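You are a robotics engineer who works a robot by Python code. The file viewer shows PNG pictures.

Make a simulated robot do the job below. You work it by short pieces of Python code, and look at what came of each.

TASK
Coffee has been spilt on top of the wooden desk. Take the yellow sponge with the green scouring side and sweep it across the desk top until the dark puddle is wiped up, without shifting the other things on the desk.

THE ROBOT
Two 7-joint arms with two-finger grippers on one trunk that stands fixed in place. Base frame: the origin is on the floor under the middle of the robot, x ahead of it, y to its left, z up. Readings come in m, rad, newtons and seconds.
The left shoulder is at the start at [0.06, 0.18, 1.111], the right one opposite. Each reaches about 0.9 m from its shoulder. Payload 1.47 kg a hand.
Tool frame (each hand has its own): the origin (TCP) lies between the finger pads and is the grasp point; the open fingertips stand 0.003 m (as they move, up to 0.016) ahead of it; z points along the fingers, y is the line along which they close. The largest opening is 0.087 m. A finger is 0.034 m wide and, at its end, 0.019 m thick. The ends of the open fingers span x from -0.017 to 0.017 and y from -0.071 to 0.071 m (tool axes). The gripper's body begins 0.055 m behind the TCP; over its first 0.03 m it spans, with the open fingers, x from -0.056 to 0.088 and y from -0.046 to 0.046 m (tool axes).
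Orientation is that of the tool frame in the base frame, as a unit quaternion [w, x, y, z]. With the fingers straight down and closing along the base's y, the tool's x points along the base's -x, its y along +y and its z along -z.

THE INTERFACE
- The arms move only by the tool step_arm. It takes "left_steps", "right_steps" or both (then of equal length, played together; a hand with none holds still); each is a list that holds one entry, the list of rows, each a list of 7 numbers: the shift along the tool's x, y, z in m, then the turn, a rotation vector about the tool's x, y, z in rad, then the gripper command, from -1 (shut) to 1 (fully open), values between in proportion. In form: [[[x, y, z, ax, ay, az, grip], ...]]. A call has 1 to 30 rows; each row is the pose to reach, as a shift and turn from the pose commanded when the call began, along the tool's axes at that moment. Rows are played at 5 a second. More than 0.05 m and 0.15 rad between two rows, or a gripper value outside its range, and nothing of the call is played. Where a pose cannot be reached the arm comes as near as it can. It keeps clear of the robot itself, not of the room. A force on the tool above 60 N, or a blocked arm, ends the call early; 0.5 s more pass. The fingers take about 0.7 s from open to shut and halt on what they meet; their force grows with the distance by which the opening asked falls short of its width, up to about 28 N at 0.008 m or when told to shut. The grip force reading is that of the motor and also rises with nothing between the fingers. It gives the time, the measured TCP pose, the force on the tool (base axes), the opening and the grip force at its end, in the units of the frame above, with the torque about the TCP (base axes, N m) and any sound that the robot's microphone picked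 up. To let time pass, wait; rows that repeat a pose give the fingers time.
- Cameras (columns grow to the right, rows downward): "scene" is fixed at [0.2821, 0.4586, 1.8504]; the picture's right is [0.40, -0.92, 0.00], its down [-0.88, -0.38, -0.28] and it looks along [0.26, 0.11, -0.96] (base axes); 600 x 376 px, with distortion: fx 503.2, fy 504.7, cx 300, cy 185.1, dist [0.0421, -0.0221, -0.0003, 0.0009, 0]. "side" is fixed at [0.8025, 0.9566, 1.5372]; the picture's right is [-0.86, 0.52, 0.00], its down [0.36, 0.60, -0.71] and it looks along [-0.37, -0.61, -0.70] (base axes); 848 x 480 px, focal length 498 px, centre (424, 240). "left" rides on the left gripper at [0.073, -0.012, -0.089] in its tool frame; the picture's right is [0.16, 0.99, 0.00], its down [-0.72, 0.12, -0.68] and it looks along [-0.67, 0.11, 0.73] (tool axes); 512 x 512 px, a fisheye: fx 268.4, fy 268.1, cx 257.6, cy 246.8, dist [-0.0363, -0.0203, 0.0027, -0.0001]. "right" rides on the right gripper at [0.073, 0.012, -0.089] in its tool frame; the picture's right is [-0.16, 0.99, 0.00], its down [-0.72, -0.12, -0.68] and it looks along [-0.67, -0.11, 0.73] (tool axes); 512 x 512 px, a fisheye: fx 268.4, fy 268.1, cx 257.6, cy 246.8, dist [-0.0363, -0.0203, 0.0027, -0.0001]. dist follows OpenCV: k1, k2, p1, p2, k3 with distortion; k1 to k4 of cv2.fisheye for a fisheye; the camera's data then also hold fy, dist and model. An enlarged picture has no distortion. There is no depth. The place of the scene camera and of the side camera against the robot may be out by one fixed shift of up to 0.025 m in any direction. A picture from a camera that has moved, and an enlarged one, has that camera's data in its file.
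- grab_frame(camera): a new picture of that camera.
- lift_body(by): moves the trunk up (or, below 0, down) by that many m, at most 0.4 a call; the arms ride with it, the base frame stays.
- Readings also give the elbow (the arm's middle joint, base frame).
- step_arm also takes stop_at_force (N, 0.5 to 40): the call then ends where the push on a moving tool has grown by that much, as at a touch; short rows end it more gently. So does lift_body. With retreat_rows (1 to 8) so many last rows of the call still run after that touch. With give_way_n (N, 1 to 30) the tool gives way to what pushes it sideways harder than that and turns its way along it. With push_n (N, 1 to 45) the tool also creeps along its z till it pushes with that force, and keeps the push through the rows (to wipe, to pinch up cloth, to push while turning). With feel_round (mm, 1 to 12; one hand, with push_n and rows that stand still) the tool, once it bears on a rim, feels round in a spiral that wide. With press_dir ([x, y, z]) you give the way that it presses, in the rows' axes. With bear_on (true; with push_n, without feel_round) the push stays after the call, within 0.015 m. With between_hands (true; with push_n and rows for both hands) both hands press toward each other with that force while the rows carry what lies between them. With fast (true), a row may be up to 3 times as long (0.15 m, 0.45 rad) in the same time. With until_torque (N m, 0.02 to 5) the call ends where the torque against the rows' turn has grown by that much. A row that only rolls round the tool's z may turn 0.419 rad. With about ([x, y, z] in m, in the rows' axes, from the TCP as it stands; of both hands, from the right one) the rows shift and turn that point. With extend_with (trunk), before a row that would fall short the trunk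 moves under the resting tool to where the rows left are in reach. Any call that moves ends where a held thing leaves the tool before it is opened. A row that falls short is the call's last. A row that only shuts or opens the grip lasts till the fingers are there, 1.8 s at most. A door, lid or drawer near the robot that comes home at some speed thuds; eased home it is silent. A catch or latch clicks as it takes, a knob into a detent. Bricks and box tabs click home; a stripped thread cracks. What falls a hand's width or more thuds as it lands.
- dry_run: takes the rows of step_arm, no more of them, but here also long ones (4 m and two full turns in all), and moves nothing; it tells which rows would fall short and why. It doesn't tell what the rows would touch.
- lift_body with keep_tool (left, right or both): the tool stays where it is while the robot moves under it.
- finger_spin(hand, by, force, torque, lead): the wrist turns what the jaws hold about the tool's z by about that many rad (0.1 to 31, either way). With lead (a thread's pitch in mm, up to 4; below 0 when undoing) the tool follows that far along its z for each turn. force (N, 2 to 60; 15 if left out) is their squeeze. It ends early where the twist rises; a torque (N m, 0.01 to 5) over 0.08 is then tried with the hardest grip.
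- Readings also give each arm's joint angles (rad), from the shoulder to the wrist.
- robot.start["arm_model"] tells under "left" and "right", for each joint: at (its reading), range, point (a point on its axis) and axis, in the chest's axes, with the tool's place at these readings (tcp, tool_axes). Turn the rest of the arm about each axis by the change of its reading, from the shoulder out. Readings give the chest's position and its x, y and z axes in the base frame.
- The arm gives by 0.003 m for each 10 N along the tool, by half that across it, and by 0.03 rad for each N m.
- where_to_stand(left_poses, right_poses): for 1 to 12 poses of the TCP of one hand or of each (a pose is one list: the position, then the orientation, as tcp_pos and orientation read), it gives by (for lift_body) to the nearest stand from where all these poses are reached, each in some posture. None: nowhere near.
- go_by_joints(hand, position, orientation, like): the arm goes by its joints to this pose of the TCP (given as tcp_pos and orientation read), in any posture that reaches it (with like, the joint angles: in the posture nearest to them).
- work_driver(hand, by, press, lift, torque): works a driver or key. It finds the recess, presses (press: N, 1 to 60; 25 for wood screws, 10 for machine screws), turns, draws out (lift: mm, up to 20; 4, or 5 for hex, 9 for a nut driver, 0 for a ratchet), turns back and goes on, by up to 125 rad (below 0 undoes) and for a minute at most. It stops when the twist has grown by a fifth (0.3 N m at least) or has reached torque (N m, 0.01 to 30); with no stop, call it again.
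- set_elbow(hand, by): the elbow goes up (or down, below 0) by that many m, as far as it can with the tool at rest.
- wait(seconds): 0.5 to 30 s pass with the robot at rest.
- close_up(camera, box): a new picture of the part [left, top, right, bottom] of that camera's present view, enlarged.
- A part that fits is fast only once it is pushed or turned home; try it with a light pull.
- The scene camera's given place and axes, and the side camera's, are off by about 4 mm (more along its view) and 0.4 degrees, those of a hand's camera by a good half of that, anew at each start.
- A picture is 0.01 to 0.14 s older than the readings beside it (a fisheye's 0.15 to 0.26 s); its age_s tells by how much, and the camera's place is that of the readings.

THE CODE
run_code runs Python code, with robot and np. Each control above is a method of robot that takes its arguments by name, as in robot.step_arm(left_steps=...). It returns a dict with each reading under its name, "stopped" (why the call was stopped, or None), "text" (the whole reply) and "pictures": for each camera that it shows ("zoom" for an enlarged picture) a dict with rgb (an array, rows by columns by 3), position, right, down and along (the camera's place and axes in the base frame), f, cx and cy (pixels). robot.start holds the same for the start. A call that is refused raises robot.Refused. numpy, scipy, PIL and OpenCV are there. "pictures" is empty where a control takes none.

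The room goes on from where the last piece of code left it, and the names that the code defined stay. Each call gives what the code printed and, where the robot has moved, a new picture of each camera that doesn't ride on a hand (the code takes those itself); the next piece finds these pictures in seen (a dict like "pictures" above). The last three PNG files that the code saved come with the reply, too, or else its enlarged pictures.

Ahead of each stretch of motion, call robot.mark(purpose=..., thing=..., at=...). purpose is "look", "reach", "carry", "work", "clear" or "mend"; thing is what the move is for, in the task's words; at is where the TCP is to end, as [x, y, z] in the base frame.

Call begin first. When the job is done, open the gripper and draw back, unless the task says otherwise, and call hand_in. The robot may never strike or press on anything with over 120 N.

Request:
begin()

```text
The code runs in /workdir/runs/start0.
time: 0.0
left_tcp_pos: [0.281, 0.4059, 1.0896]
left_orientation: [0.001, 0.0, 1.0, 0.0]
left_force: [0.4, 0.0, 0.0]
left_torque: [0.03, 0.03, 0.01]
left_gripper_width: 0.0867
left_grip_force: 0.0
left_joint angles: [0.494, -0.227, -0.098, 2.285, -0.394, 0.922, -0.377]
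left_elbow: [0.0202, 0.2859, 1.4597]
right_tcp_pos: [0.4634, 0.0389, 1.1285]
right_orientation: [-0.001, 0.0, 1.0, 0.0]
right_force: [0.1, -0.2, -0.4]
right_torque: [0.03, 0.02, 0.01]
right_gripper_width: 0.0869
right_grip_force: 0.1
right_joint angles: [-0.677, 0.49, -0.096, 1.759, -0.274, 1.107, 0.737]
right_elbow: [0.2227, -0.1686, 1.4364]
trunk travel left (down, up): [-0.111, 0.119]
chest position: [0.0298, 0.0, 1.1116]
chest axes: [[1.0, -0.0004, 0.0], [0.0004, 1.0, 0.0], [0.0, 0.0, 1.0]]
at 0 s; pictures: scene, side
```

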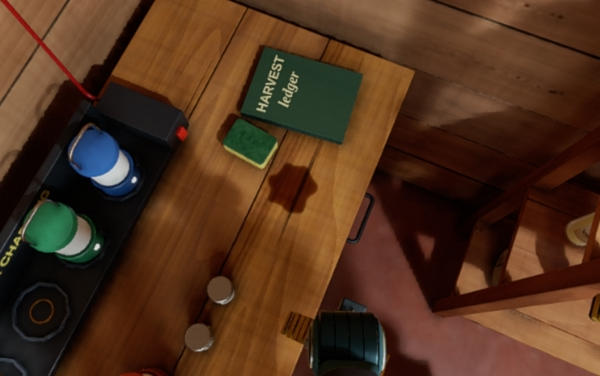

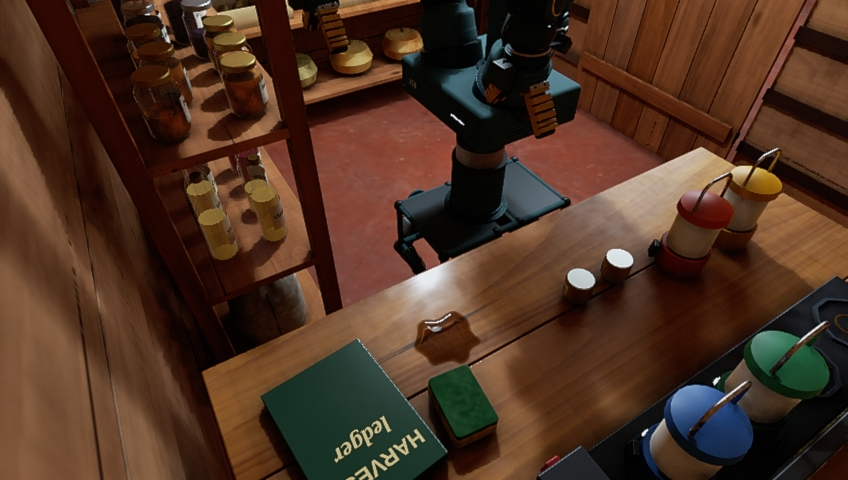

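```python
import numpy as np, cv2
from PIL import Image
print(robot.start.keys())
for k,v in robot.start['pictures'].items():
    print(k,{a:b for a,b in v.items() if a!='rgb'})
print(robot.start['arm_model'])
z1=robot.close_up(camera='scene',box=[200,90,350,240])
z2=robot.close_up(camera='side',box=[380,290,540,460])
for n,z in (('z1',z1),('z2',z2)):
    p=z['pictures']['zoom']
    print({a:b for a,b in p.items() if a!='rgb'},p['rgb'].shape)
    Image.fromarray(p['rgb']).save(n+'.png')
```

```text
dict_keys(['stopped', 'text', 'time', 'left_tcp_pos', 'left_orientation', 'left_force', 'left_torque', 'left_gripper_width', 'left_grip_force', 'left_joint angles', 'left_elbow', 'right_tcp_pos', 'right_orientation', 'right_force', 'right_torque', 'right_gripper_width', 'right_grip_force', 'right_joint angles', 'right_elbow', 'trunk travel left (down, up)', 'chest position', 'chest axes', 'pictures', 'arm_model'])
scene {'position': array([0.2821, 0.4586, 1.8504]), 'right': array([ 0.3959, -0.9183,  0.    ]), 'down': array([-0.8812, -0.3799, -0.2815]), 'along': array([ 0.2585,  0.1114, -0.9596]), 'f': 503.2, 'cx': 300.0, 'cy': 185.1, 'fy': 504.7, 'dist': array([ 0.0421, -0.0221, -0.0003,  0.0009,  0.    ]), 'model': 'radial', 'age_s': 0.023}
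right {'position': array([0.3893, 0.0502, 1.2177]), 'right': array([ 1.585e-01,  9.873e-01, -2.000e-04]), 'down': array([ 0.7234, -0.1159,  0.6806]), 'along': array([ 0.6719, -0.1081, -0.7327]), 'f': 268.4, 'cx': 257.6, 'cy': 246.8, 'fy': 268.1, 'dist': array([-0.0363, -0.0203,  0.0027, -0.0001]), 'model': 'fisheye', 'age_s': 0.176}
left {'position': array([0.2078, 0.3934, 1.1792]), 'right': array([-0.1568,  0.9877, -0.0012]), 'down': array([0.7245, 0.1159, 0.6795]), 'along': array([ 0.6712,  0.1056, -0.7338]), 'f': 268.4, 'cx': 257.6, 'cy': 246.8, 'fy': 268.1, 'dist': array([-0.0363, -0.0203,  0.0027, -0.0001]), 'model': 'fisheye', 'age_s': 0.233}
side {'position': array([0.8025, 0.9566, 1.5372]), 'right': array([-0.8556,  0.5177,  0.    ]), 'down': array([ 0.3638,  0.6013, -0.7114]), 'along': array([-0.3683, -0.6086, -0.7028]), 'f': 497.6, 'cx': 424.0, 'cy': 240.0, 'age_s': 0.026}
{'left': {'at': [0.49428, -0.22672, -0.09721, 2.28411, -0.39392, 0.92066, -0.37664], 'range': [[-2.25147, 2.25147], [-1.46608, 2.05949], [-2.56563, 2.56563], [0.03491, 2.56563], [-2.86234, 2.86234], [-2.00713, 2.00713], [-3.00197, 3.00197]], 'point': [[0.03, 0.1229, -0.1556], [0.03, 0.1797, 0.0], [0.0084, 0.2052, 0.104], [-0.0117, 0.287, 0.3474], [0.0821, 0.3395, 0.3099], [0.2512, 0.4063, 0.1716], [0.2512, 0.4063, 0.1016]], 'axis': [[0.0, 0.3429, 0.9394], [-0.4744, 0.8269, -0.3019], [0.1979, -0.2339, -0.9519], [-0.5554, 0.7735, -0.3055], [-0.7403, -0.2924, 0.6053], [-0.3674, 0.9301, -0.0001], [0.0, 0.0001, 1.0]], 'slides': [False, False, False, False, False, False, False], 'tcp': [0.2512, 0.4063, -0.0208], 'tool_axes': [[-1.0, 0.0005, 0.0], [0.0005, 1.0, -0.0001], [0.0, -0.0001, -1.0]]}, 'right': {'at': [-0.67666, 0.49131, -0.09564, 1.75877, -0.27349, 1.10741, 0.7374], 'range': [[-2.25147, 2.25147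], [-1.46608, 2.05949], [-2.56563, 2.56563], [0.03491, 2.56563], [-2.86234, 2.86234], [-2.00713, 2.00713], [-3.00197, 3.00197]], 'point': [[0.03, -0.1229, -0.1556], [0.03, -0.1797, 0.0], [0.0702, -0.1824, 0.1015], [0.1918, -0.166, 0.3279], [0.2818, -0.098, 0.3122], [0.4331, 0.0395, 0.2101], [0.4331, 0.0395, 0.1401]], 'axis': [[0.0, 0.3429, -0.9394], [-0.6262, 0.7324, 0.2673], [0.3678, -0.0249, 0.9296], [-0.5578, 0.794, 0.2419], [0.6623, 0.6014, -0.4469], [-0.6722, 0.7404, 0.0002], [-0.0001, 0.0002, -1.0]], 'slides': [False, False, False, False, False, False, False], 'tcp': [0.4331, 0.0395, 0.0177], 'tool_axes': [[-1.0, 0.0003, 0.0001], [0.0003, 1.0, 0.0002], [-0.0001, 0.0002, -1.0]]}}
{'position': array([0.2821, 0.4586, 1.8504]), 'right': array([ 0.3959, -0.9183,  0.    ]), 'down': array([-0.8812, -0.3799, -0.2815]), 'along': array([ 0.2585,  0.1114, -0.9596]), 'f': 1268.5, 'cx': 362.9, 'cy': 238.5, 'age_s': 0.023} (377, 600, 3)
{'position': array([0.8025, 0.9566, 1.5372]), 'right': array([-0.8556,  0.5177,  0.    ]), 'down': array([ 0.3638,  0.6013, -0.7114]), 'along': array([-0.3683, -0.6086, -0.7028]), 'f': 1405.0, 'cx': 322.4, 'cy': -141.2, 'age_s': 0.026} (480, 848, 3)
at 0 s; pictures: z1.png, z2.png
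```

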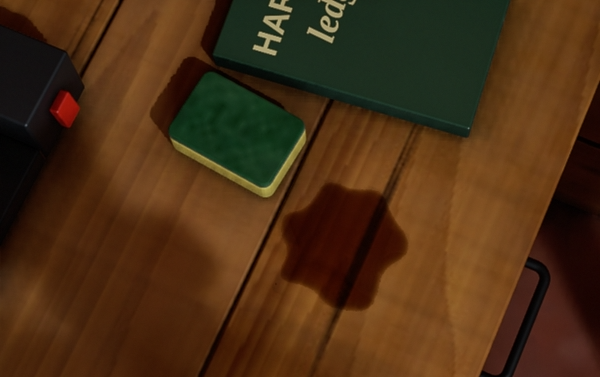

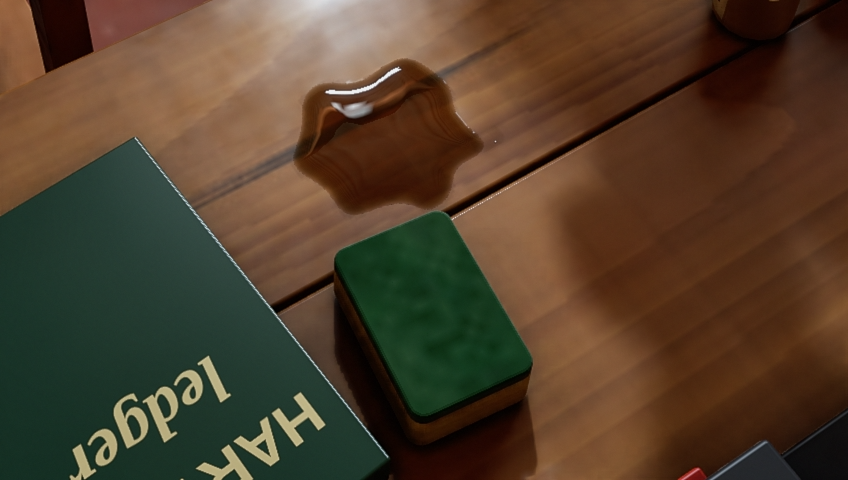

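```python
def ray(p,uv):
    uv=np.array(uv,float)
    fx=p['f'];fy=p.get('fy',fx)
    K=np.array([[fx,0,p['cx']],[0,fy,p['cy']],[0,0,1]])
    if p.get('model')=='fisheye':
        n=cv2.fisheye.undistortPoints(uv.reshape(1,1,2),K,np.array(p['dist'],float)).ravel()
    elif 'dist' in p:
        n=cv2.undistortPoints(uv.reshape(1,1,2),K,np.array(p['dist'],float)).ravel()
    else: n=np.array([(uv[0]-p['cx'])/fx,(uv[1]-p['cy'])/fy])
    d=n[0]*np.array(p['right'])+n[1]*np.array(p['down'])+np.array(p['along'])
    return np.array(p['position'],float),d/np.linalg.norm(d)
def proj(p,X):
    X=np.array(X,float).reshape(-1,3)-np.array(p['position'])
    c=np.stack([X@p['right'],X@p['down'],X@p['along']],1)
    fx=p['f'];fy=p.get('fy',fx)
    K=np.array([[fx,0,p['cx']],[0,fy,p['cy']],[0,0,1]])
    if p.get('model')=='fisheye':
        return cv2.fisheye.projectPoints(c.reshape(-1,1,3),np.zeros(3),np.zeros(3),K,np.array(p['dist'],float))[0].reshape(-1,2)
    return cv2.projectPoints(c,np.zeros(3),np.zeros(3),K,np.array(p.get('dist',np.zeros(5)),float))[0].reshape(-1,2)
def tri(*rs):
    A=np.zeros((3,3));b=np.zeros(3)
    for o,d in rs:
        M=np.eye(3)-np.outer(d,d);A+=M;b+=M@o
    X=np.linalg.solve(A,b)
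    return X,[round(float(np.linalg.norm(np.cross(X-o,d))),4) for o,d in rs]
def onz(p,uv,z):
    o,d=ray(p,uv);return o+d*(z-o[2])/d[2]
np.set_printoptions(precision=4,suppress=True)
P1=z1['pictures']['zoom'];P2=z2['pictures']['zoom']
S0=robot.start['pictures']
print('book near corner top',tri(ray(P1,(470,128)),ray(P2,(136,138))))
print('book far corner top',tri(ray(P1,(213,55)),ray(P2,(389,458))))
print('desk corner',tri(ray(S0['scene'],(414,70)),ray(S0['side'],(203,371))))
for n,a,b in (('s1',(306,123),(333,252)),('s2',(269,191),(444,208)),('s3',(167,135),(535,368)),('s4',(208,68),(417,421))):
    print(n,tri(ray(P1,a),ray(P2,b)))
print('cup1',tri(ray(S0['scene'],(220,289)),ray(S0['side'],(580,278))))
print('cup2',tri(ray(S0['scene'],(198,336)),ray(S0['side'],(619,258))))
Image.fromarray(np.hstack([S0['left']['rgb'],S0['right']['rgb']])).save('h.png')
z3=robot.close_up(camera='scene',box=[205,105,305,180])
z4=robot.close_up(camera='side',box=[410,355,520,455])
for n,z in (('z1',z3),('z2',z4)):
    p=z['pictures']['zoom']
    Image.fromarray(p['rgb']).save(n+'.png')
```

```text
book near corner top (array([0.6619, 0.5274, 0.8875]), [0.0002, 0.0002])
book far corner top (array([0.6381, 0.7459, 0.8879]), [0.001, 0.001])
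desk corner (array([0.8823, 0.4479, 0.8705]), [0.0009, 0.0009])
s1 (array([0.6092, 0.6487, 0.8999]), [0.0006, 0.0006])
s2 (array([0.5458, 0.6538, 0.8949]), [0.0004, 0.0004])
s3 (array([0.5573, 0.7481, 0.8946]), [0.0006, 0.0006])
s4 (array([0.6213, 0.7417, 0.8995]), [0.0003, 0.0003])
cup1 (array([0.296 , 0.6241, 0.9078]), [0.0005, 0.0005])
cup2 (array([0.2063, 0.6248, 0.9079]), [0.0002, 0.0002])
at 0 s; pictures: h.png, z1.png, z2.png
```

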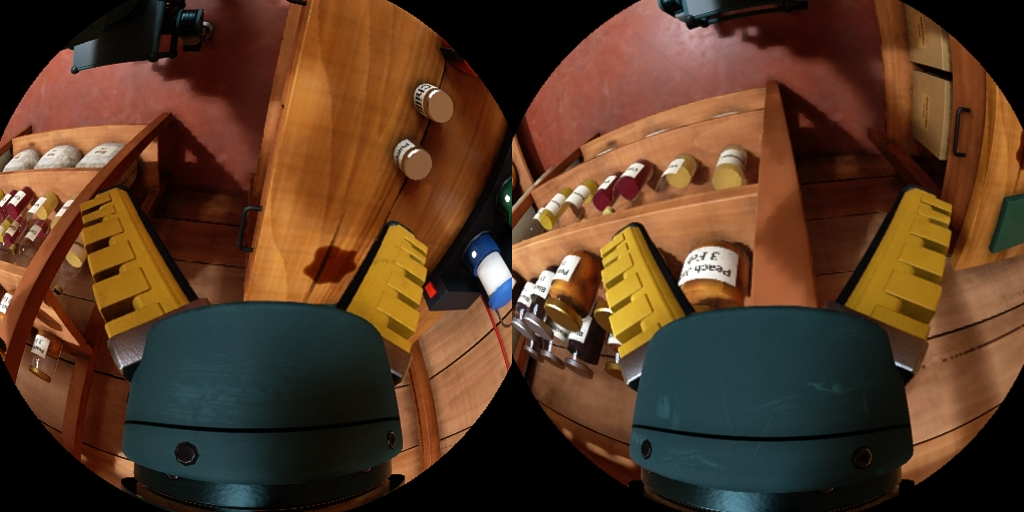

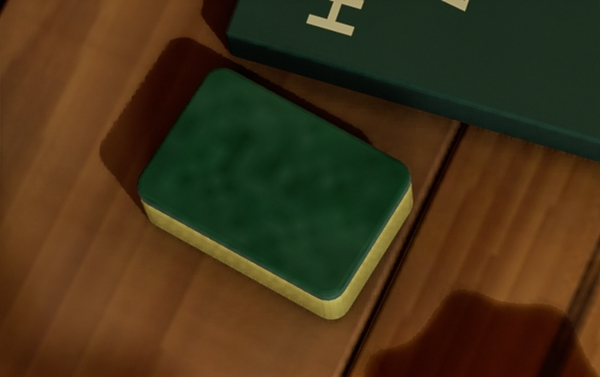

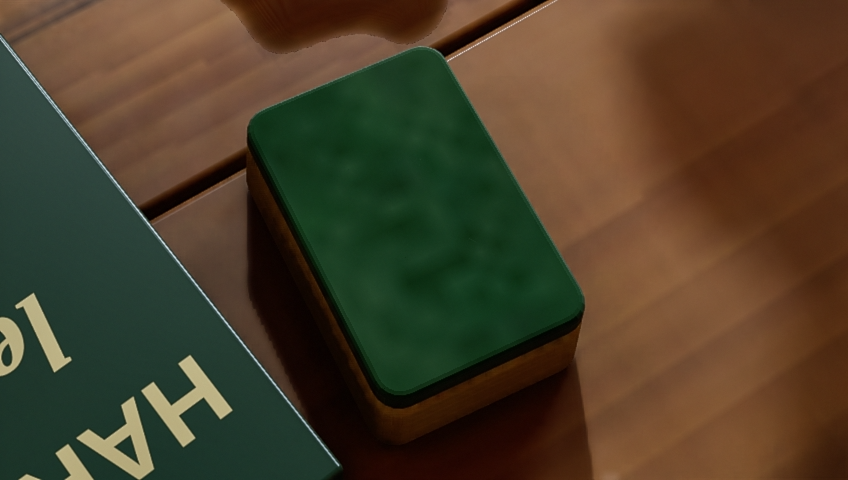

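```python
P3=z3['pictures']['zoom'];P4=z4['pictures']['zoom']
def cu(cam,box,name):
    z=robot.close_up(camera=cam,box=box);p=z['pictures']['zoom']
    Image.fromarray(p['rgb']).save(name+'.png');print(name,p['rgb'].shape,{a:b for a,b in p.items() if a!='rgb'});return p
L1=cu('left',[370,70,490,190],'a')
L2=cu('left',[290,190,460,340],'b')
R1=cu('right',[412,170,512,280],'c')
```

```text
a (512, 512, 3) {'position': array([0.2078, 0.3934, 1.1792]), 'right': array([-0.1568,  0.9877, -0.0012]), 'down': array([0.7245, 0.1159, 0.6795]), 'along': array([ 0.6712,  0.1056, -0.7338]), 'f': 267.6, 'cx': -62.1, 'cy': 573.7, 'age_s': 0.233}
b (512, 512, 3) {'position': array([0.2078, 0.3934, 1.1792]), 'right': array([-0.1568,  0.9877, -0.0012]), 'down': array([0.7245, 0.1159, 0.6795]), 'along': array([ 0.6712,  0.1056, -0.7338]), 'f': 545.9, 'cx': -66.5, 'cy': 199.8, 'age_s': 0.233}
c (512, 512, 3) {'position': array([0.3893, 0.0502, 1.2177]), 'right': array([ 0.1585,  0.9873, -0.0002]), 'down': array([ 0.7234, -0.1159,  0.6806]), 'along': array([ 0.6719, -0.1081, -0.7327]), 'f': 498.2, 'cx': -330.3, 'cy': 331.4, 'age_s': 0.176}
at 0 s; pictures: a.png, b.png, c.png
```

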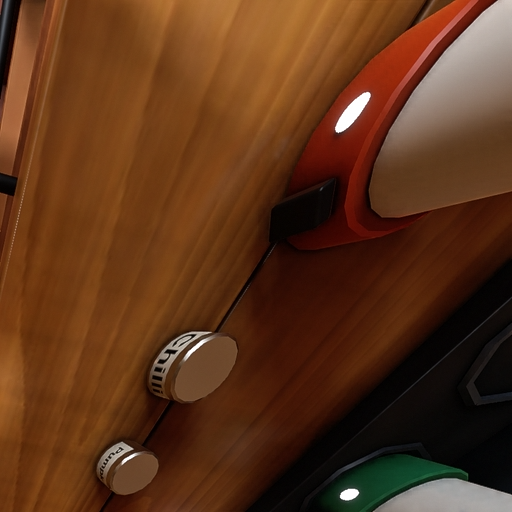

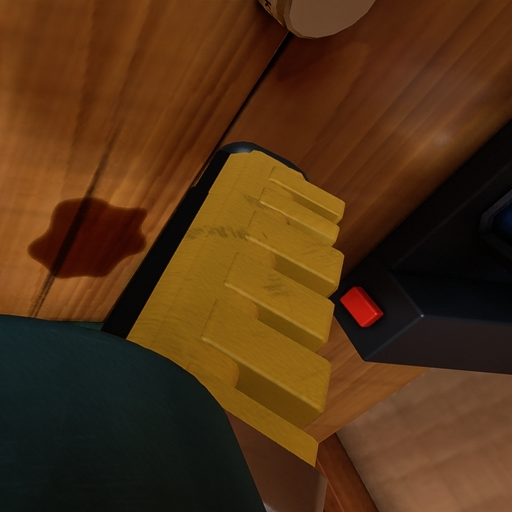

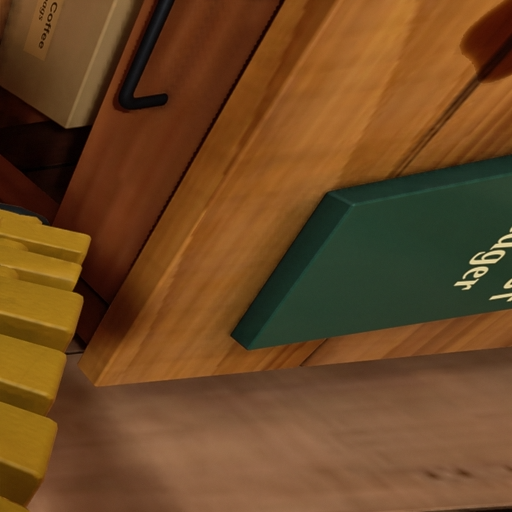

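```python
A1=cu('scene',[170,260,330,365],'a')
A2=cu('side',[545,235,650,315],'b')
A3=cu('side',[470,50,590,150],'c')
```

```text
a (377, 600, 3) {'position': array([0.2821, 0.4586, 1.8504]), 'right': array([ 0.3959, -0.9183,  0.    ]), 'down': array([-0.8812, -0.3799, -0.2815]), 'along': array([ 0.2585,  0.1114, -0.9596]), 'f': 1821.5, 'cx': 480.3, 'cy': -269.8, 'age_s': 0.023}
b (480, 848, 3) {'position': array([0.8025, 0.9566, 1.5372]), 'right': array([-0.8556,  0.5177,  0.    ]), 'down': array([ 0.3638,  0.6013, -0.7114]), 'along': array([-0.3683, -0.6086, -0.7028]), 'f': 2985.5, 'cx': -617.0, 'cy': 30.0, 'age_s': 0.026}
c (480, 848, 3) {'position': array([0.8025, 0.9566, 1.5372]), 'right': array([-0.8556,  0.5177,  0.    ]), 'down': array([ 0.3638,  0.6013, -0.7114]), 'along': array([-0.3683, -0.6086, -0.7028]), 'f': 2388.4, 'cx': -84.8, 'cy': 912.0, 'age_s': 0.026}
at 0 s; pictures: a.png, b.png, c.png
```

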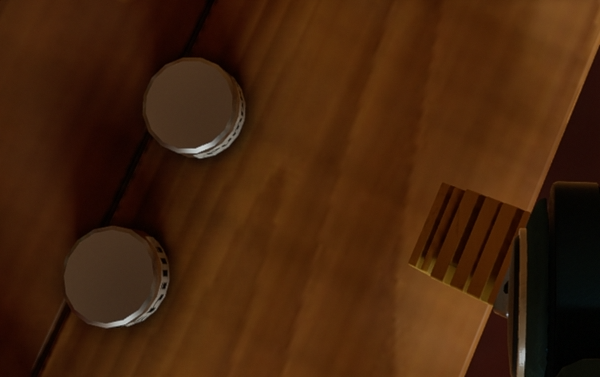

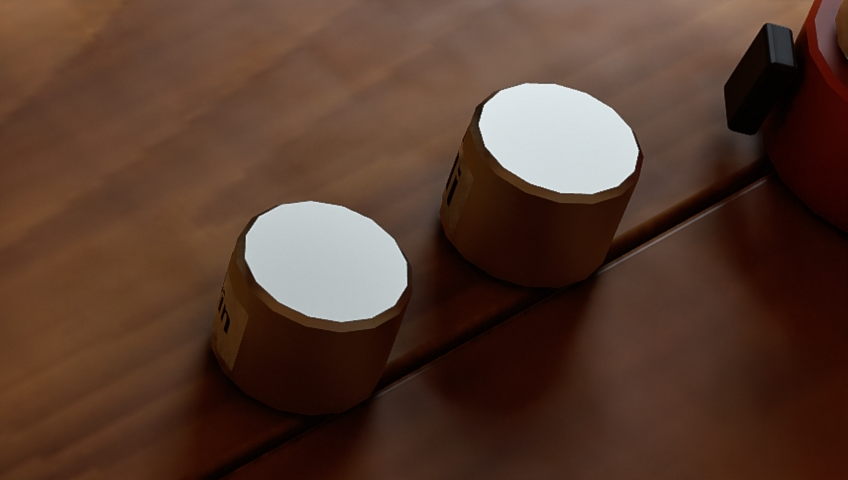

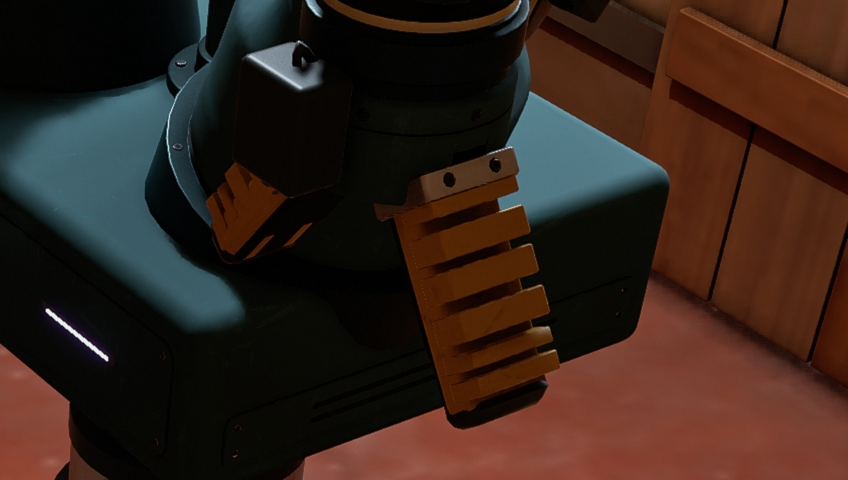

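```python
from scipy.optimize import least_squares
from scipy.spatial.transform import Rotation as Rot
pts={
 'jar1':([(A1,(188,103)),(A2,(326,261))],[(L1,(135,473))]),
 'jar2':([(A1,(110,275)),(A2,(559,139))],[(L1,(206,368))]),
 'bookN':([(P1,(470,128)),(P2,(136,138))],[(R1,(351,204))]),
 'bookN2':([(S0['scene'],(362,74)),(S0['side'],(261,397))],[(R1,(248,349))]),
 'desk':([(S0['scene'],(414,70)),(S0['side'],(203,371))],[(R1,(96,386))]),
 'puddle':([(P1,(342,246)),(P2,(385,138))],[(L2,(89,237))]),
}
Xs={k:tri(*[ray(p,u) for p,u in v[0]]) for k,v in pts.items()}
for k in Xs: print(k,Xs[k])
def res(t):
    r=[]
    for k,v in pts.items():
        for p,u in v[1]:
            o,d=ray(p,u);X=Xs[k][0]+t-o
            r+=list(X-d*(X@d))
    return np.array(r)
s=least_squares(res,np.zeros(3));print(s.x);print(s.fun.reshape(-1,3))
# finger rib
print(tri(ray(A1,(444,183)),ray(A3,(480,378))),tri(ray(A1,(409,263)),ray(A3,(556,350))))
```

```text
jar1 (array([0.2958, 0.626 , 0.9083]), [0.0002, 0.0002])
jar2 (array([0.2046, 0.6255, 0.9073]), [0.0003, 0.0003])
bookN (array([0.6619, 0.5274, 0.8875]), [0.0002, 0.0002])
bookN2 (array([0.8201, 0.5457, 0.8879]), [0.0015, 0.0015])
desk (array([0.8823, 0.4479, 0.8705]), [0.0009, 0.0009])
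puddle (array([0.5357, 0.5856, 0.8644]), [0.0007, 0.0007])
[-0.0083 -0.0039 -0.0109]
[[-0.0013  0.0028  0.0018]
 [-0.0018  0.0012  0.001 ]
 [ 0.0012 -0.0021 -0.002 ]
 [ 0.0013 -0.0024 -0.0019]
 [ 0.0013 -0.0008  0.0008]
 [-0.0006  0.0013  0.0002]]
(array([0.3047, 0.4833, 1.1222]), [0.0004, 0.0004]) (array([0.2723, 0.4834, 1.1222]), [0.0007, 0.0007])
at 0 s; pictures: none, as the robot has not moved
```

```python
T=s.x.copy()
def sh(p):
    q=dict(p);q['position']=np.array(p['position'])+T;return q
def topdown(p,z,x0=0.38,x1=0.72,y0=0.43,y1=0.85,res=0.0005,grid=True):
    xs=np.arange(x0,x1,res);ys=np.arange(y1,y0,-res)
    XX,YY=np.meshgrid(xs,ys)
    uv=proj(p,np.stack([XX.ravel(),YY.ravel(),np.full(XX.size,z)],1)).astype(np.float32)
    im=cv2.remap(p['rgb'],uv[:,0].reshape(XX.shape),uv[:,1].reshape(XX.shape),cv2.INTER_LINEAR)
    im=np.clip(255*(im/255.)**0.7,0,255).astype(np.uint8)
    if grid:
        for x in np.arange(np.ceil(x0/0.05)*0.05,x1,0.05):
            c=int(round((x-x0)/res));cv2.line(im,(c,0),(c,im.shape[0]),(200,200,200),1);cv2.putText(im,'%.2f'%x,(c+2,12),0,0.4,(255,255,255))
        for y in np.arange(np.ceil(y0/0.05)*0.05,y1,0.05):
            r=int(round((y1-y)/res));cv2.line(im,(0,r),(im.shape[1],r),(200,200,200),1);cv2.putText(im,'%.2f'%y,(2,r-2),0,0.4,(255,255,255))
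    return im
Image.fromarray(np.hstack([topdown(sh(P1),0.855),topdown(sh(P2),0.855)])).save('a.png')
Image.fromarray(np.hstack([topdown(sh(P3),0.886,0.5,0.68,0.61,0.78,0.00025),topdown(sh(P4),0.886,0.5,0.68,0.61,0.78,0.00025)])).save('b.png')
# seam on the desk
for z in (0.85,0.855,0.86):
    print(z,onz(sh(P3),(400,245),z),onz(sh(P4),(500,28),z))
```

```text
0.85 [0.5818 0.6446 0.85  ] [0.5025 0.6411 0.85  ]
0.855 [0.5803 0.6436 0.855 ] [0.5046 0.6434 0.855 ]
0.86 [0.5787 0.6427 0.86  ] [0.5068 0.6457 0.86  ]
at 0 s; pictures: a.png, b.png
```

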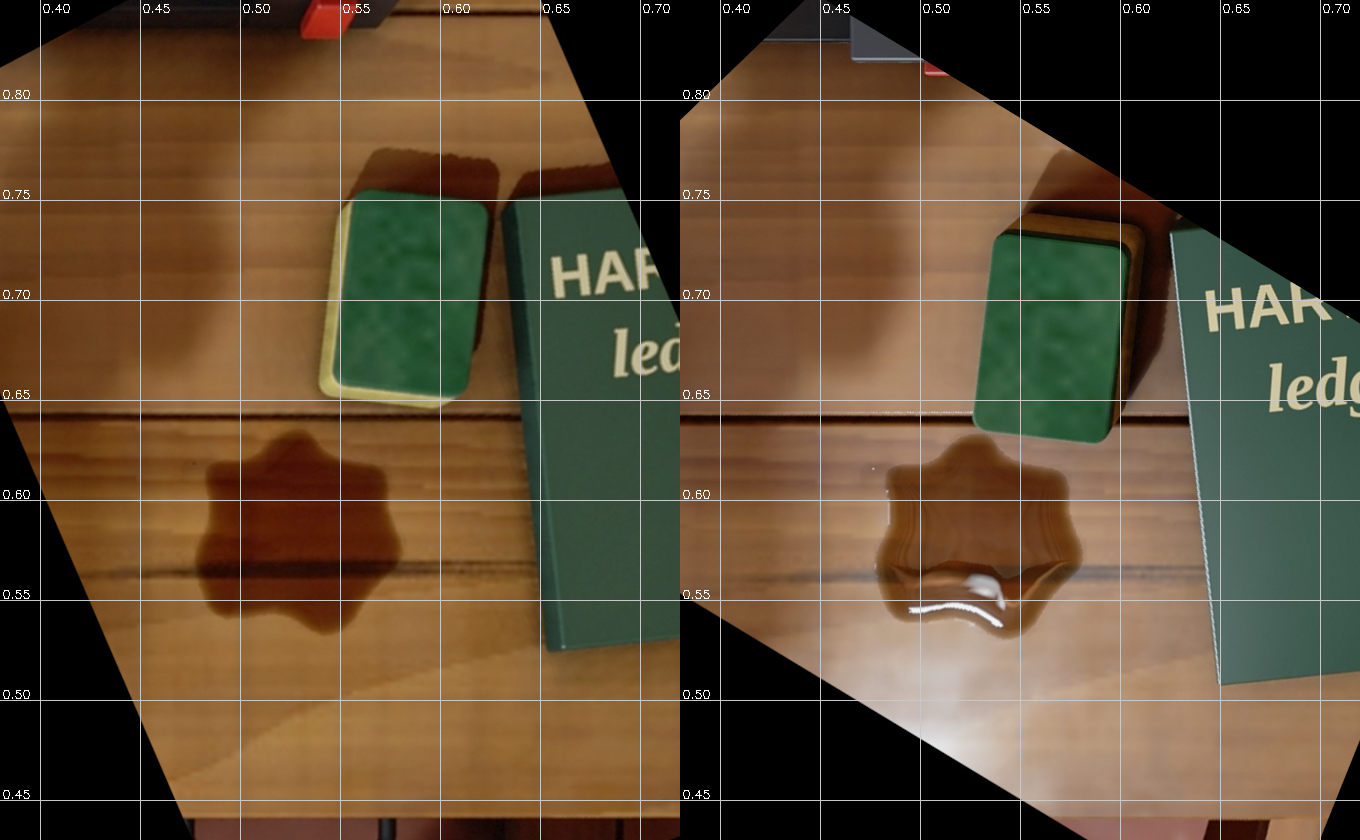

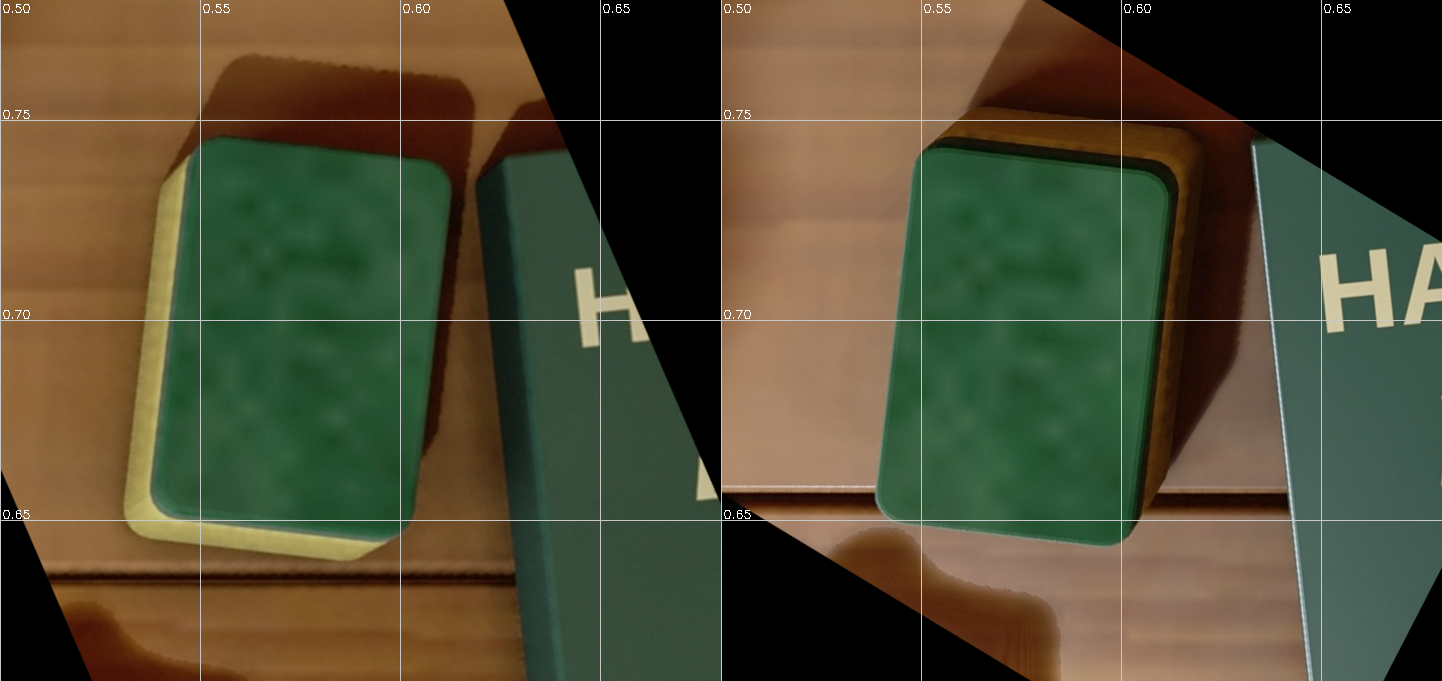

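```python
F1=cu('left',[320,200,450,390],'a')
F2=cu('left',[60,170,230,370],'b')
tcp=np.array(robot.start['left_tcp_pos'])
def profile(p,tcp,Rm,xt=0.017,res=0.0002):
    ys=np.arange(-0.09,0.09,res);zs=np.arange(-0.08,0.03,res)
    YY,ZZ=np.meshgrid(ys,zs)
    X=tcp+np.stack([np.full(YY.size,xt),YY.ravel(),ZZ.ravel()],1)@Rm.T
    uv=proj(p,X).astype(np.float32)
    im=cv2.remap(p['rgb'],uv[:,0].reshape(YY.shape),uv[:,1].reshape(YY.shape),cv2.INTER_LINEAR)
    im=np.clip(255*(im/255.)**0.6,0,255).astype(np.uint8)
    for y in np.arange(-0.08,0.09,0.01):
        c=int(round((y+0.09)/res));cv2.line(im,(c,0),(c,im.shape[0]),(200,200,200),1);cv2.putText(im,'%d'%round(y*1000),(c+2,12),0,0.4,(255,255,255))
    for z in np.arange(-0.07,0.03,0.01):
        r=int(round((z+0.08)/res));cv2.line(im,(0,r),(im.shape[1],r),(200,200,200),1);cv2.putText(im,'%d'%round(z*1000),(2,r-2),0,0.4,(255,255,255))
    return im
def Rq(q): return Rot.from_quat([q[1],q[2],q[3],q[0]])
def qR(R): q=R.as_quat();return [q[3],q[0],q[1],q[2]]
Image.fromarray(profile(S0['left'],tcp,Rq(robot.start['left_orientation']).as_matrix())).save('c.png')
```

```text
a (512, 512, 3) {'position': array([0.2078, 0.3934, 1.1792]), 'right': array([-0.1568,  0.9877, -0.0012]), 'down': array([0.7245, 0.1159, 0.6795]), 'along': array([ 0.6712,  0.1056, -0.7338]), 'f': 494.0, 'cx': -72.7, 'cy': 110.6, 'age_s': 0.233}
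b (512, 512, 3) {'position': array([0.2078, 0.3934, 1.1792]), 'right': array([-0.1568,  0.9877, -0.0012]), 'down': array([0.7245, 0.1159, 0.6795]), 'along': array([ 0.6712,  0.1056, -0.7338]), 'f': 482.6, 'cx': 541.9, 'cy': 186.1, 'age_s': 0.233}
at 0 s; pictures: a.png, b.png, c.png
```

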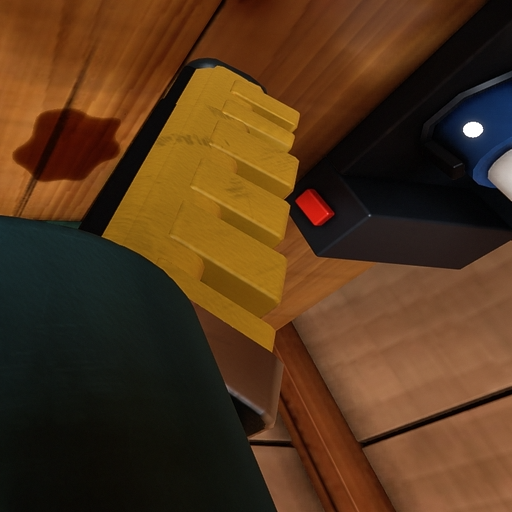

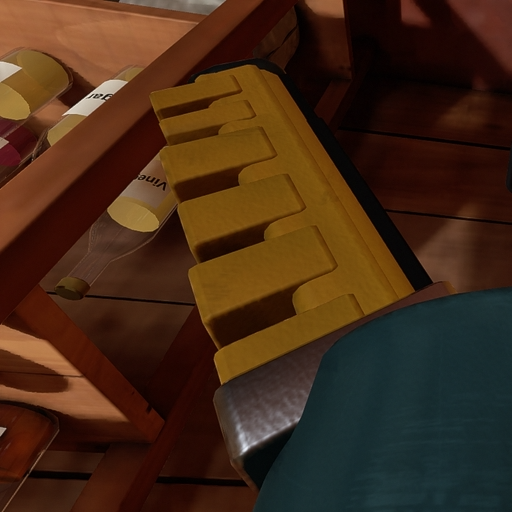

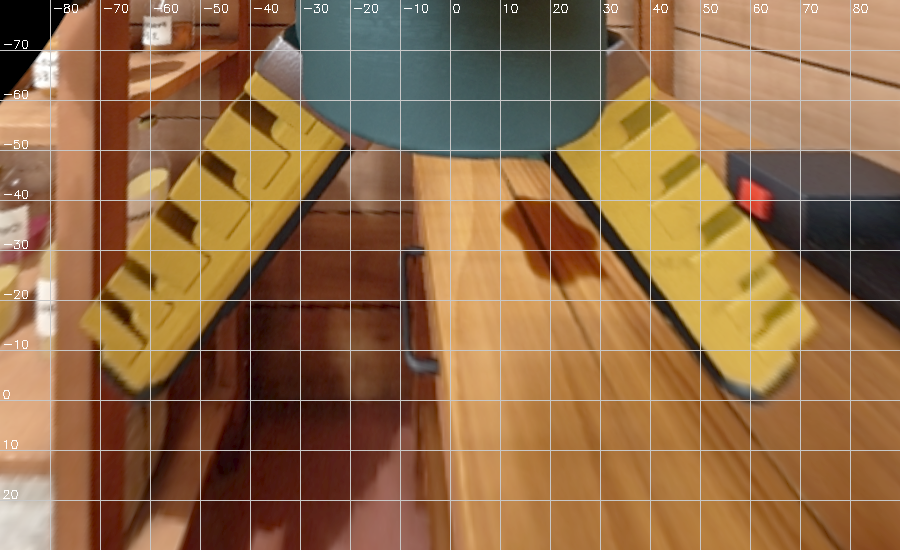

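```python
Rdown=Rot.from_quat([0,1,0,0])
def ori(yaw_deg,lean_y=0,lean_x=0):
    return Rot.from_euler('z',yaw_deg,degrees=True)*Rdown*Rot.from_euler('y',lean_y,degrees=True)*Rot.from_euler('x',lean_x,degrees=True)
def row(p0,R0,p,R,g):
    return list(map(float,R0.inv().apply(np.array(p)-p0)))+list(map(float,(R0.inv()*R).as_rotvec()))+[float(g)]
cp=np.array(robot.start['left_tcp_pos']);cR=Rq(robot.start['left_orientation'])
SC=np.array([0.5755,0.695]);ul=np.array([0.113,0.994]);us=np.array([0.994,-0.113])
for off in (0,0.01,0.02):
  for ly in (0,-5,-10,-15):
    R=ori(83.5,ly);p=np.r_[SC-ul*off,0.881]
    r=robot.dry_run(left_steps=[[row(cp,cR,p+[0,0,0.06],R,0.6),row(cp,cR,p,R,0.6)]])
    print(off,ly,R.apply([0,0,1]),r['text'])
print(robot.where_to_stand(left_poses=[list(np.r_[SC,0.881])+qR(ori(83.5))])['text'])
```

```text
0 0 [ 0.  0. -1.] left hand would fall short: row 1, 2 (row 1: the arm is stretched; short by 0.028 m and 0.087 rad; no clear posture reaches the last pose from here; it does with the tool turned by [0.332, -0.401, 0.0] rad about the base axes; with extend_with the robot looks for a place from which the rows are in reach)
0 -5 [ 0.0099  0.0866 -0.9962] left hand would fall short: row 1, 2 (row 1: the arm is stretched; short by 0.014 m and 0.052 rad; no clear posture reaches the last pose from here; it does with the tool turned by [0.524, -0.052, 0.0] rad about the base axes; with extend_with the robot looks for a place from which the rows are in reach)
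0 -10 [ 0.0197  0.1725 -0.9848] every row is in reach
0 -15 [ 0.0293  0.2572 -0.9659] every row is in reach
0.01 0 [ 0.  0. -1.] left hand would fall short: row 1, 2 (row 1: the arm is stretched; short by 0.02 m and 0.07 rad; no clear posture reaches the last pose from here; it does with the tool turned by [0.524, -0.052, 0.0] rad about the base axes; with extend_with the robot looks for a place from which the rows are in reach)
0.01 -5 [ 0.0099  0.0866 -0.9962] left hand would fall short: row 1, 2 (row 1: the arm is stretched; short by 0.006 m and 0.017 rad; no clear posture reaches the last pose from here; it does with the tool turned by [0.524, -0.052, 0.0] rad about the base axes; with extend_with the robot looks for a place from which the rows are in reach)
0.01 -10 [ 0.0197  0.1725 -0.9848] every row is in reach
0.01 -15 [ 0.0293  0.2572 -0.9659] every row is in reach
0.02 0 [ 0.  0. -1.] left hand would fall short: row 1, 2 (row 1: the arm is stretched; short by 0.011 m and 0.035 rad; no clear posture reaches the last pose from here; it does with the tool turned by [0.524, -0.052, 0.0] rad about the base axes; with extend_with the robot looks for a place from which the rows are in reach)
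0.02 -5 [ 0.0099  0.0866 -0.9962] every row is in reach
0.02 -10 [ 0.0197  0.1725 -0.9848] every row is in reach
0.02 -15 [ 0.0293  0.2572 -0.9659] every row is in reach
by: None
at 0 s; pictures: scene, side
```

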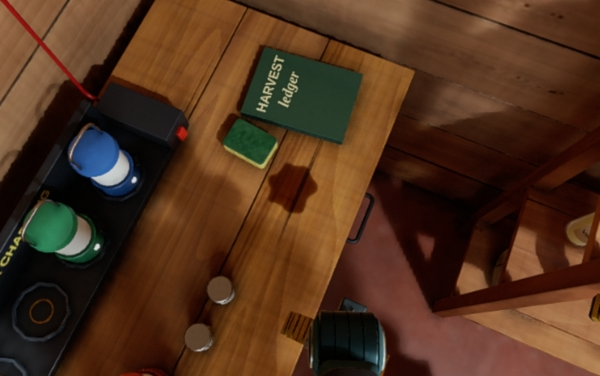

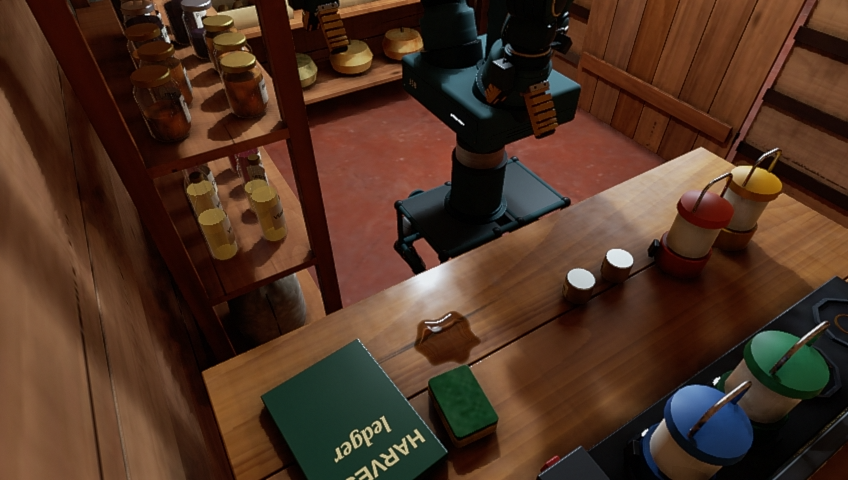

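```python
from scipy.spatial.transform import Slerp
def ease(n):
    t=np.arange(1,n+1)/n;return t*t*(3-2*t)
def line_rows(p0,R0,p1,R1,g0,g1,n):
    sl=Slerp([0,1],Rot.concatenate([R0,R1]))
    return [row(p0,R0,p0+(np.array(p1)-p0)*t,sl(t),g0+(g1-g0)*t) for t in ease(n)]
def show(r):
    print('stopped',r['stopped'],'t',r['time'])
    for k in ('left_tcp_pos','left_orientation','left_force','left_torque','left_gripper_width','left_grip_force','left_joint angles','chest position'): print(' ',k,r[k])
RG=ori(83.5,-10);PG=np.r_[SC-ul*0.003,0.8836]
PRE=PG-RG.apply([0,0,0.05])
rows=line_rows(cp,cR,PRE,RG,1,0.72,16)
d=robot.dry_run(left_steps=[rows]);print(d['text'])
if 'every row' in d['text']:
    robot.mark(purpose='reach',thing='yellow sponge',at=list(map(float,PG)))
    r=robot.step_arm(left_steps=[rows]);print(r['text']);print(PRE,qR(RG))
    cp,cR=PRE,RG
    H=robot.grab_frame(camera='left')['pictures']['left'];Image.fromarray(H['rgb']).resize((1024,1024),Image.LANCZOS).save('a.png')
    B2=cu('side',[390,300,550,460],'b')
    B1=cu('scene',[190,80,320,200],'c')
```

```text
every row is in reach
time: 3.7
left_tcp_pos: [0.5735, 0.6825, 0.9342]
left_orientation: [0.064, -0.664, 0.743, 0.057]
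left_force: [0.2, 0.1, -0.6]
left_torque: [0.0, 0.02, 0.0]
left_gripper_width: 0.0759
left_grip_force: 1.9
left_joint angles: [0.634, 1.068, -0.284, 0.543, -0.127, 1.18, 0.754]
left_elbow: [0.3254, 0.4248, 1.1744]
right_tcp_pos: [0.4633, 0.0388, 1.1286]
right_orientation: [-0.001, 0.0, 1.0, 0.0]
right_force: [-1.0, 0.1, -0.4]
right_torque: [0.0, -0.03, 0.02]
right_gripper_width: 0.0869
right_grip_force: 0.2
right_joint angles: [-0.677, 0.49, -0.096, 1.759, -0.274, 1.107, 0.738]
right_elbow: [0.2227, -0.1686, 1.4364]
left joints allow a turn about the tool's z of: [3.84, -2.269]
trunk travel left (down, up): [-0.111, 0.119]
chest position: [0.0298, -0.0002, 1.1117]
chest axes: [[1.0, 0.0, 0.0], [0.0, 1.0, 0.0002], [0.0, -0.0002, 1.0]]
[0.5742 0.6834 0.9328] [np.float64(0.0650231846558706), np.float64(-0.6633477852265296), np.float64(0.74321840150871), np.float64(0.05803541118235074)]
b (480, 848, 3) {'position': array([0.8025, 0.9566, 1.5372]), 'right': array([-0.8556,  0.5177,  0.    ]), 'down': array([ 0.3638,  0.6013, -0.7114]), 'along': array([-0.3683, -0.6086, -0.7028]), 'f': 1492.8, 'cx': 286.0, 'cy': -180.0, 'age_s': 0.047}
c (377, 600, 3) {'position': array([0.2821, 0.4586, 1.8504]), 'right': array([ 0.3959, -0.9183,  0.    ]), 'down': array([-0.8812, -0.3799, -0.2815]), 'along': array([ 0.2585,  0.1114, -0.9596]), 'f': 1586.5, 'cx': 441.5, 'cy': 329.7, 'age_s': 0.045}
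at 4 s; pictures: scene, side, a.png, b.png, c.png
```

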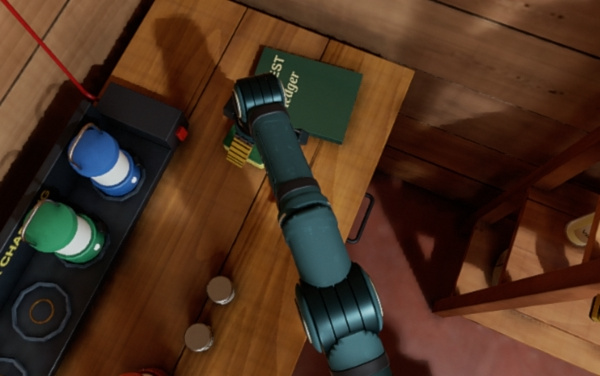

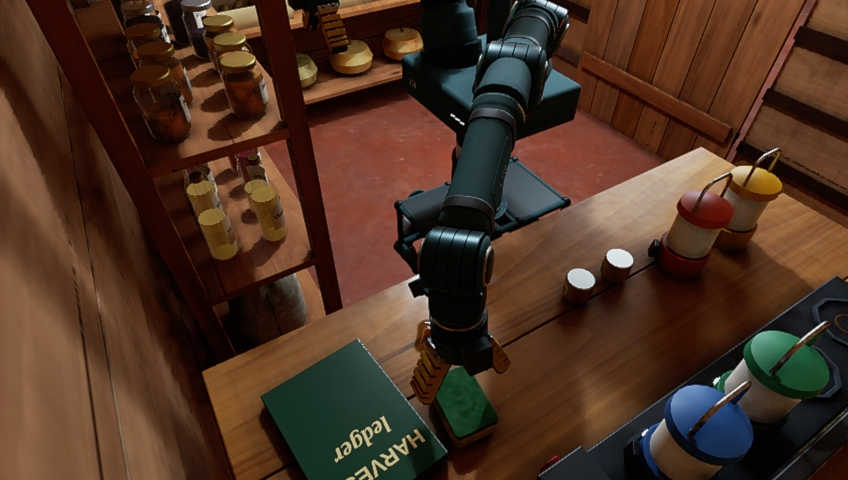

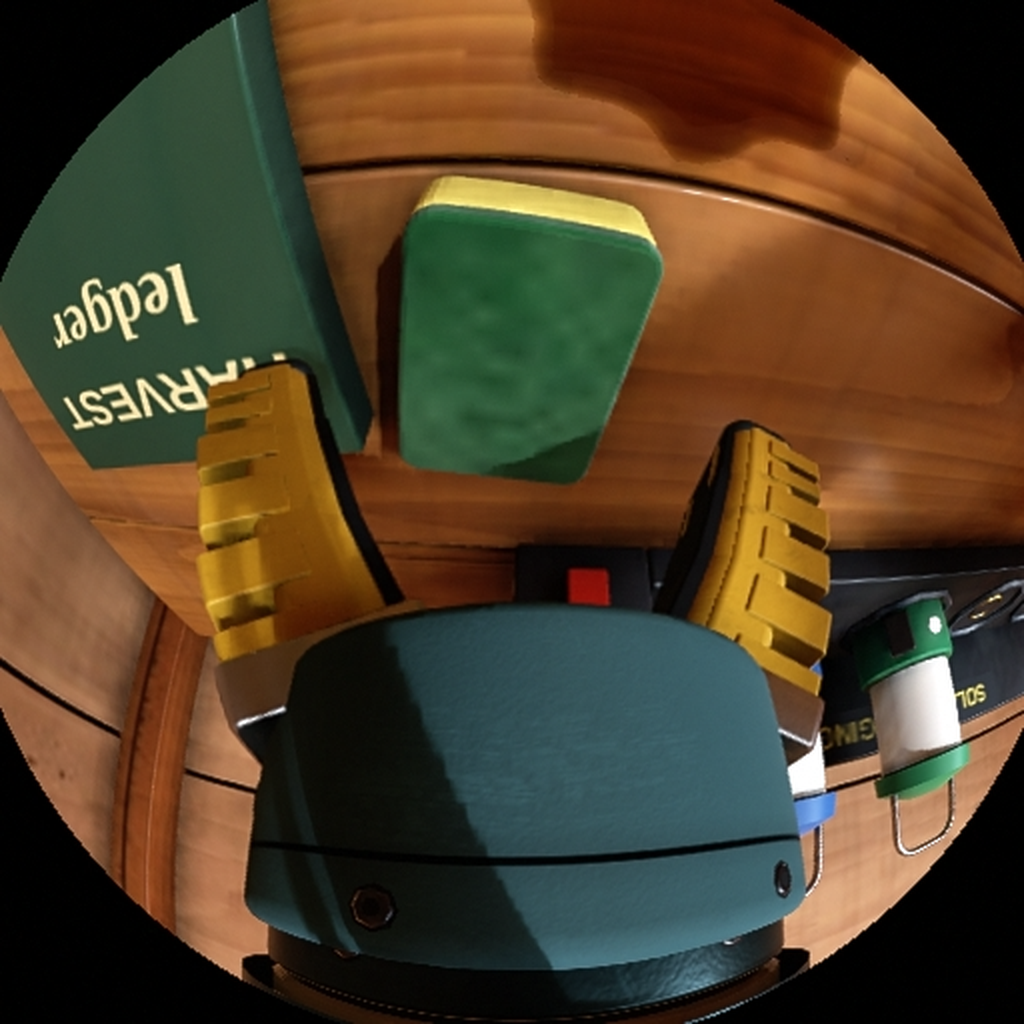

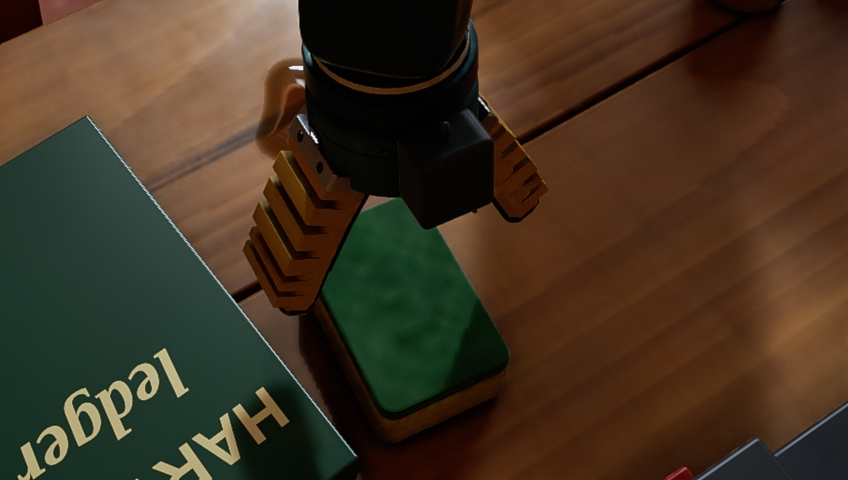

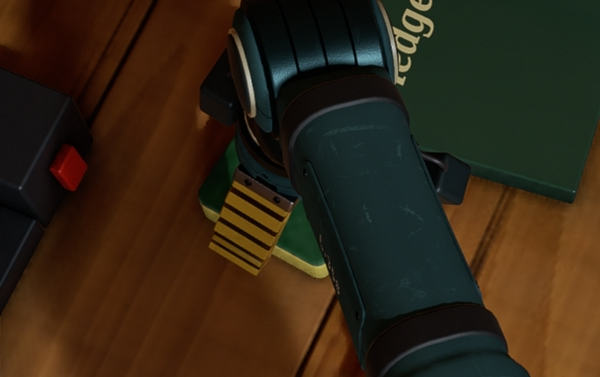

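```python
Image.fromarray(np.hstack([topdown(H,0.886,0.5,0.68,0.61,0.78,0.00025),topdown(H,0.880,0.5,0.68,0.61,0.78,0.00025)])).save('a.png')
Image.fromarray(np.hstack([topdown(H,0.855),topdown(H,0.85)])).save('b.png')
Image.fromarray(profile(H,np.array(r['left_tcp_pos']),Rq(r['left_orientation']).as_matrix())).save('c.png')
```

```text
at 4 s; pictures: a.png, b.png, c.png
```

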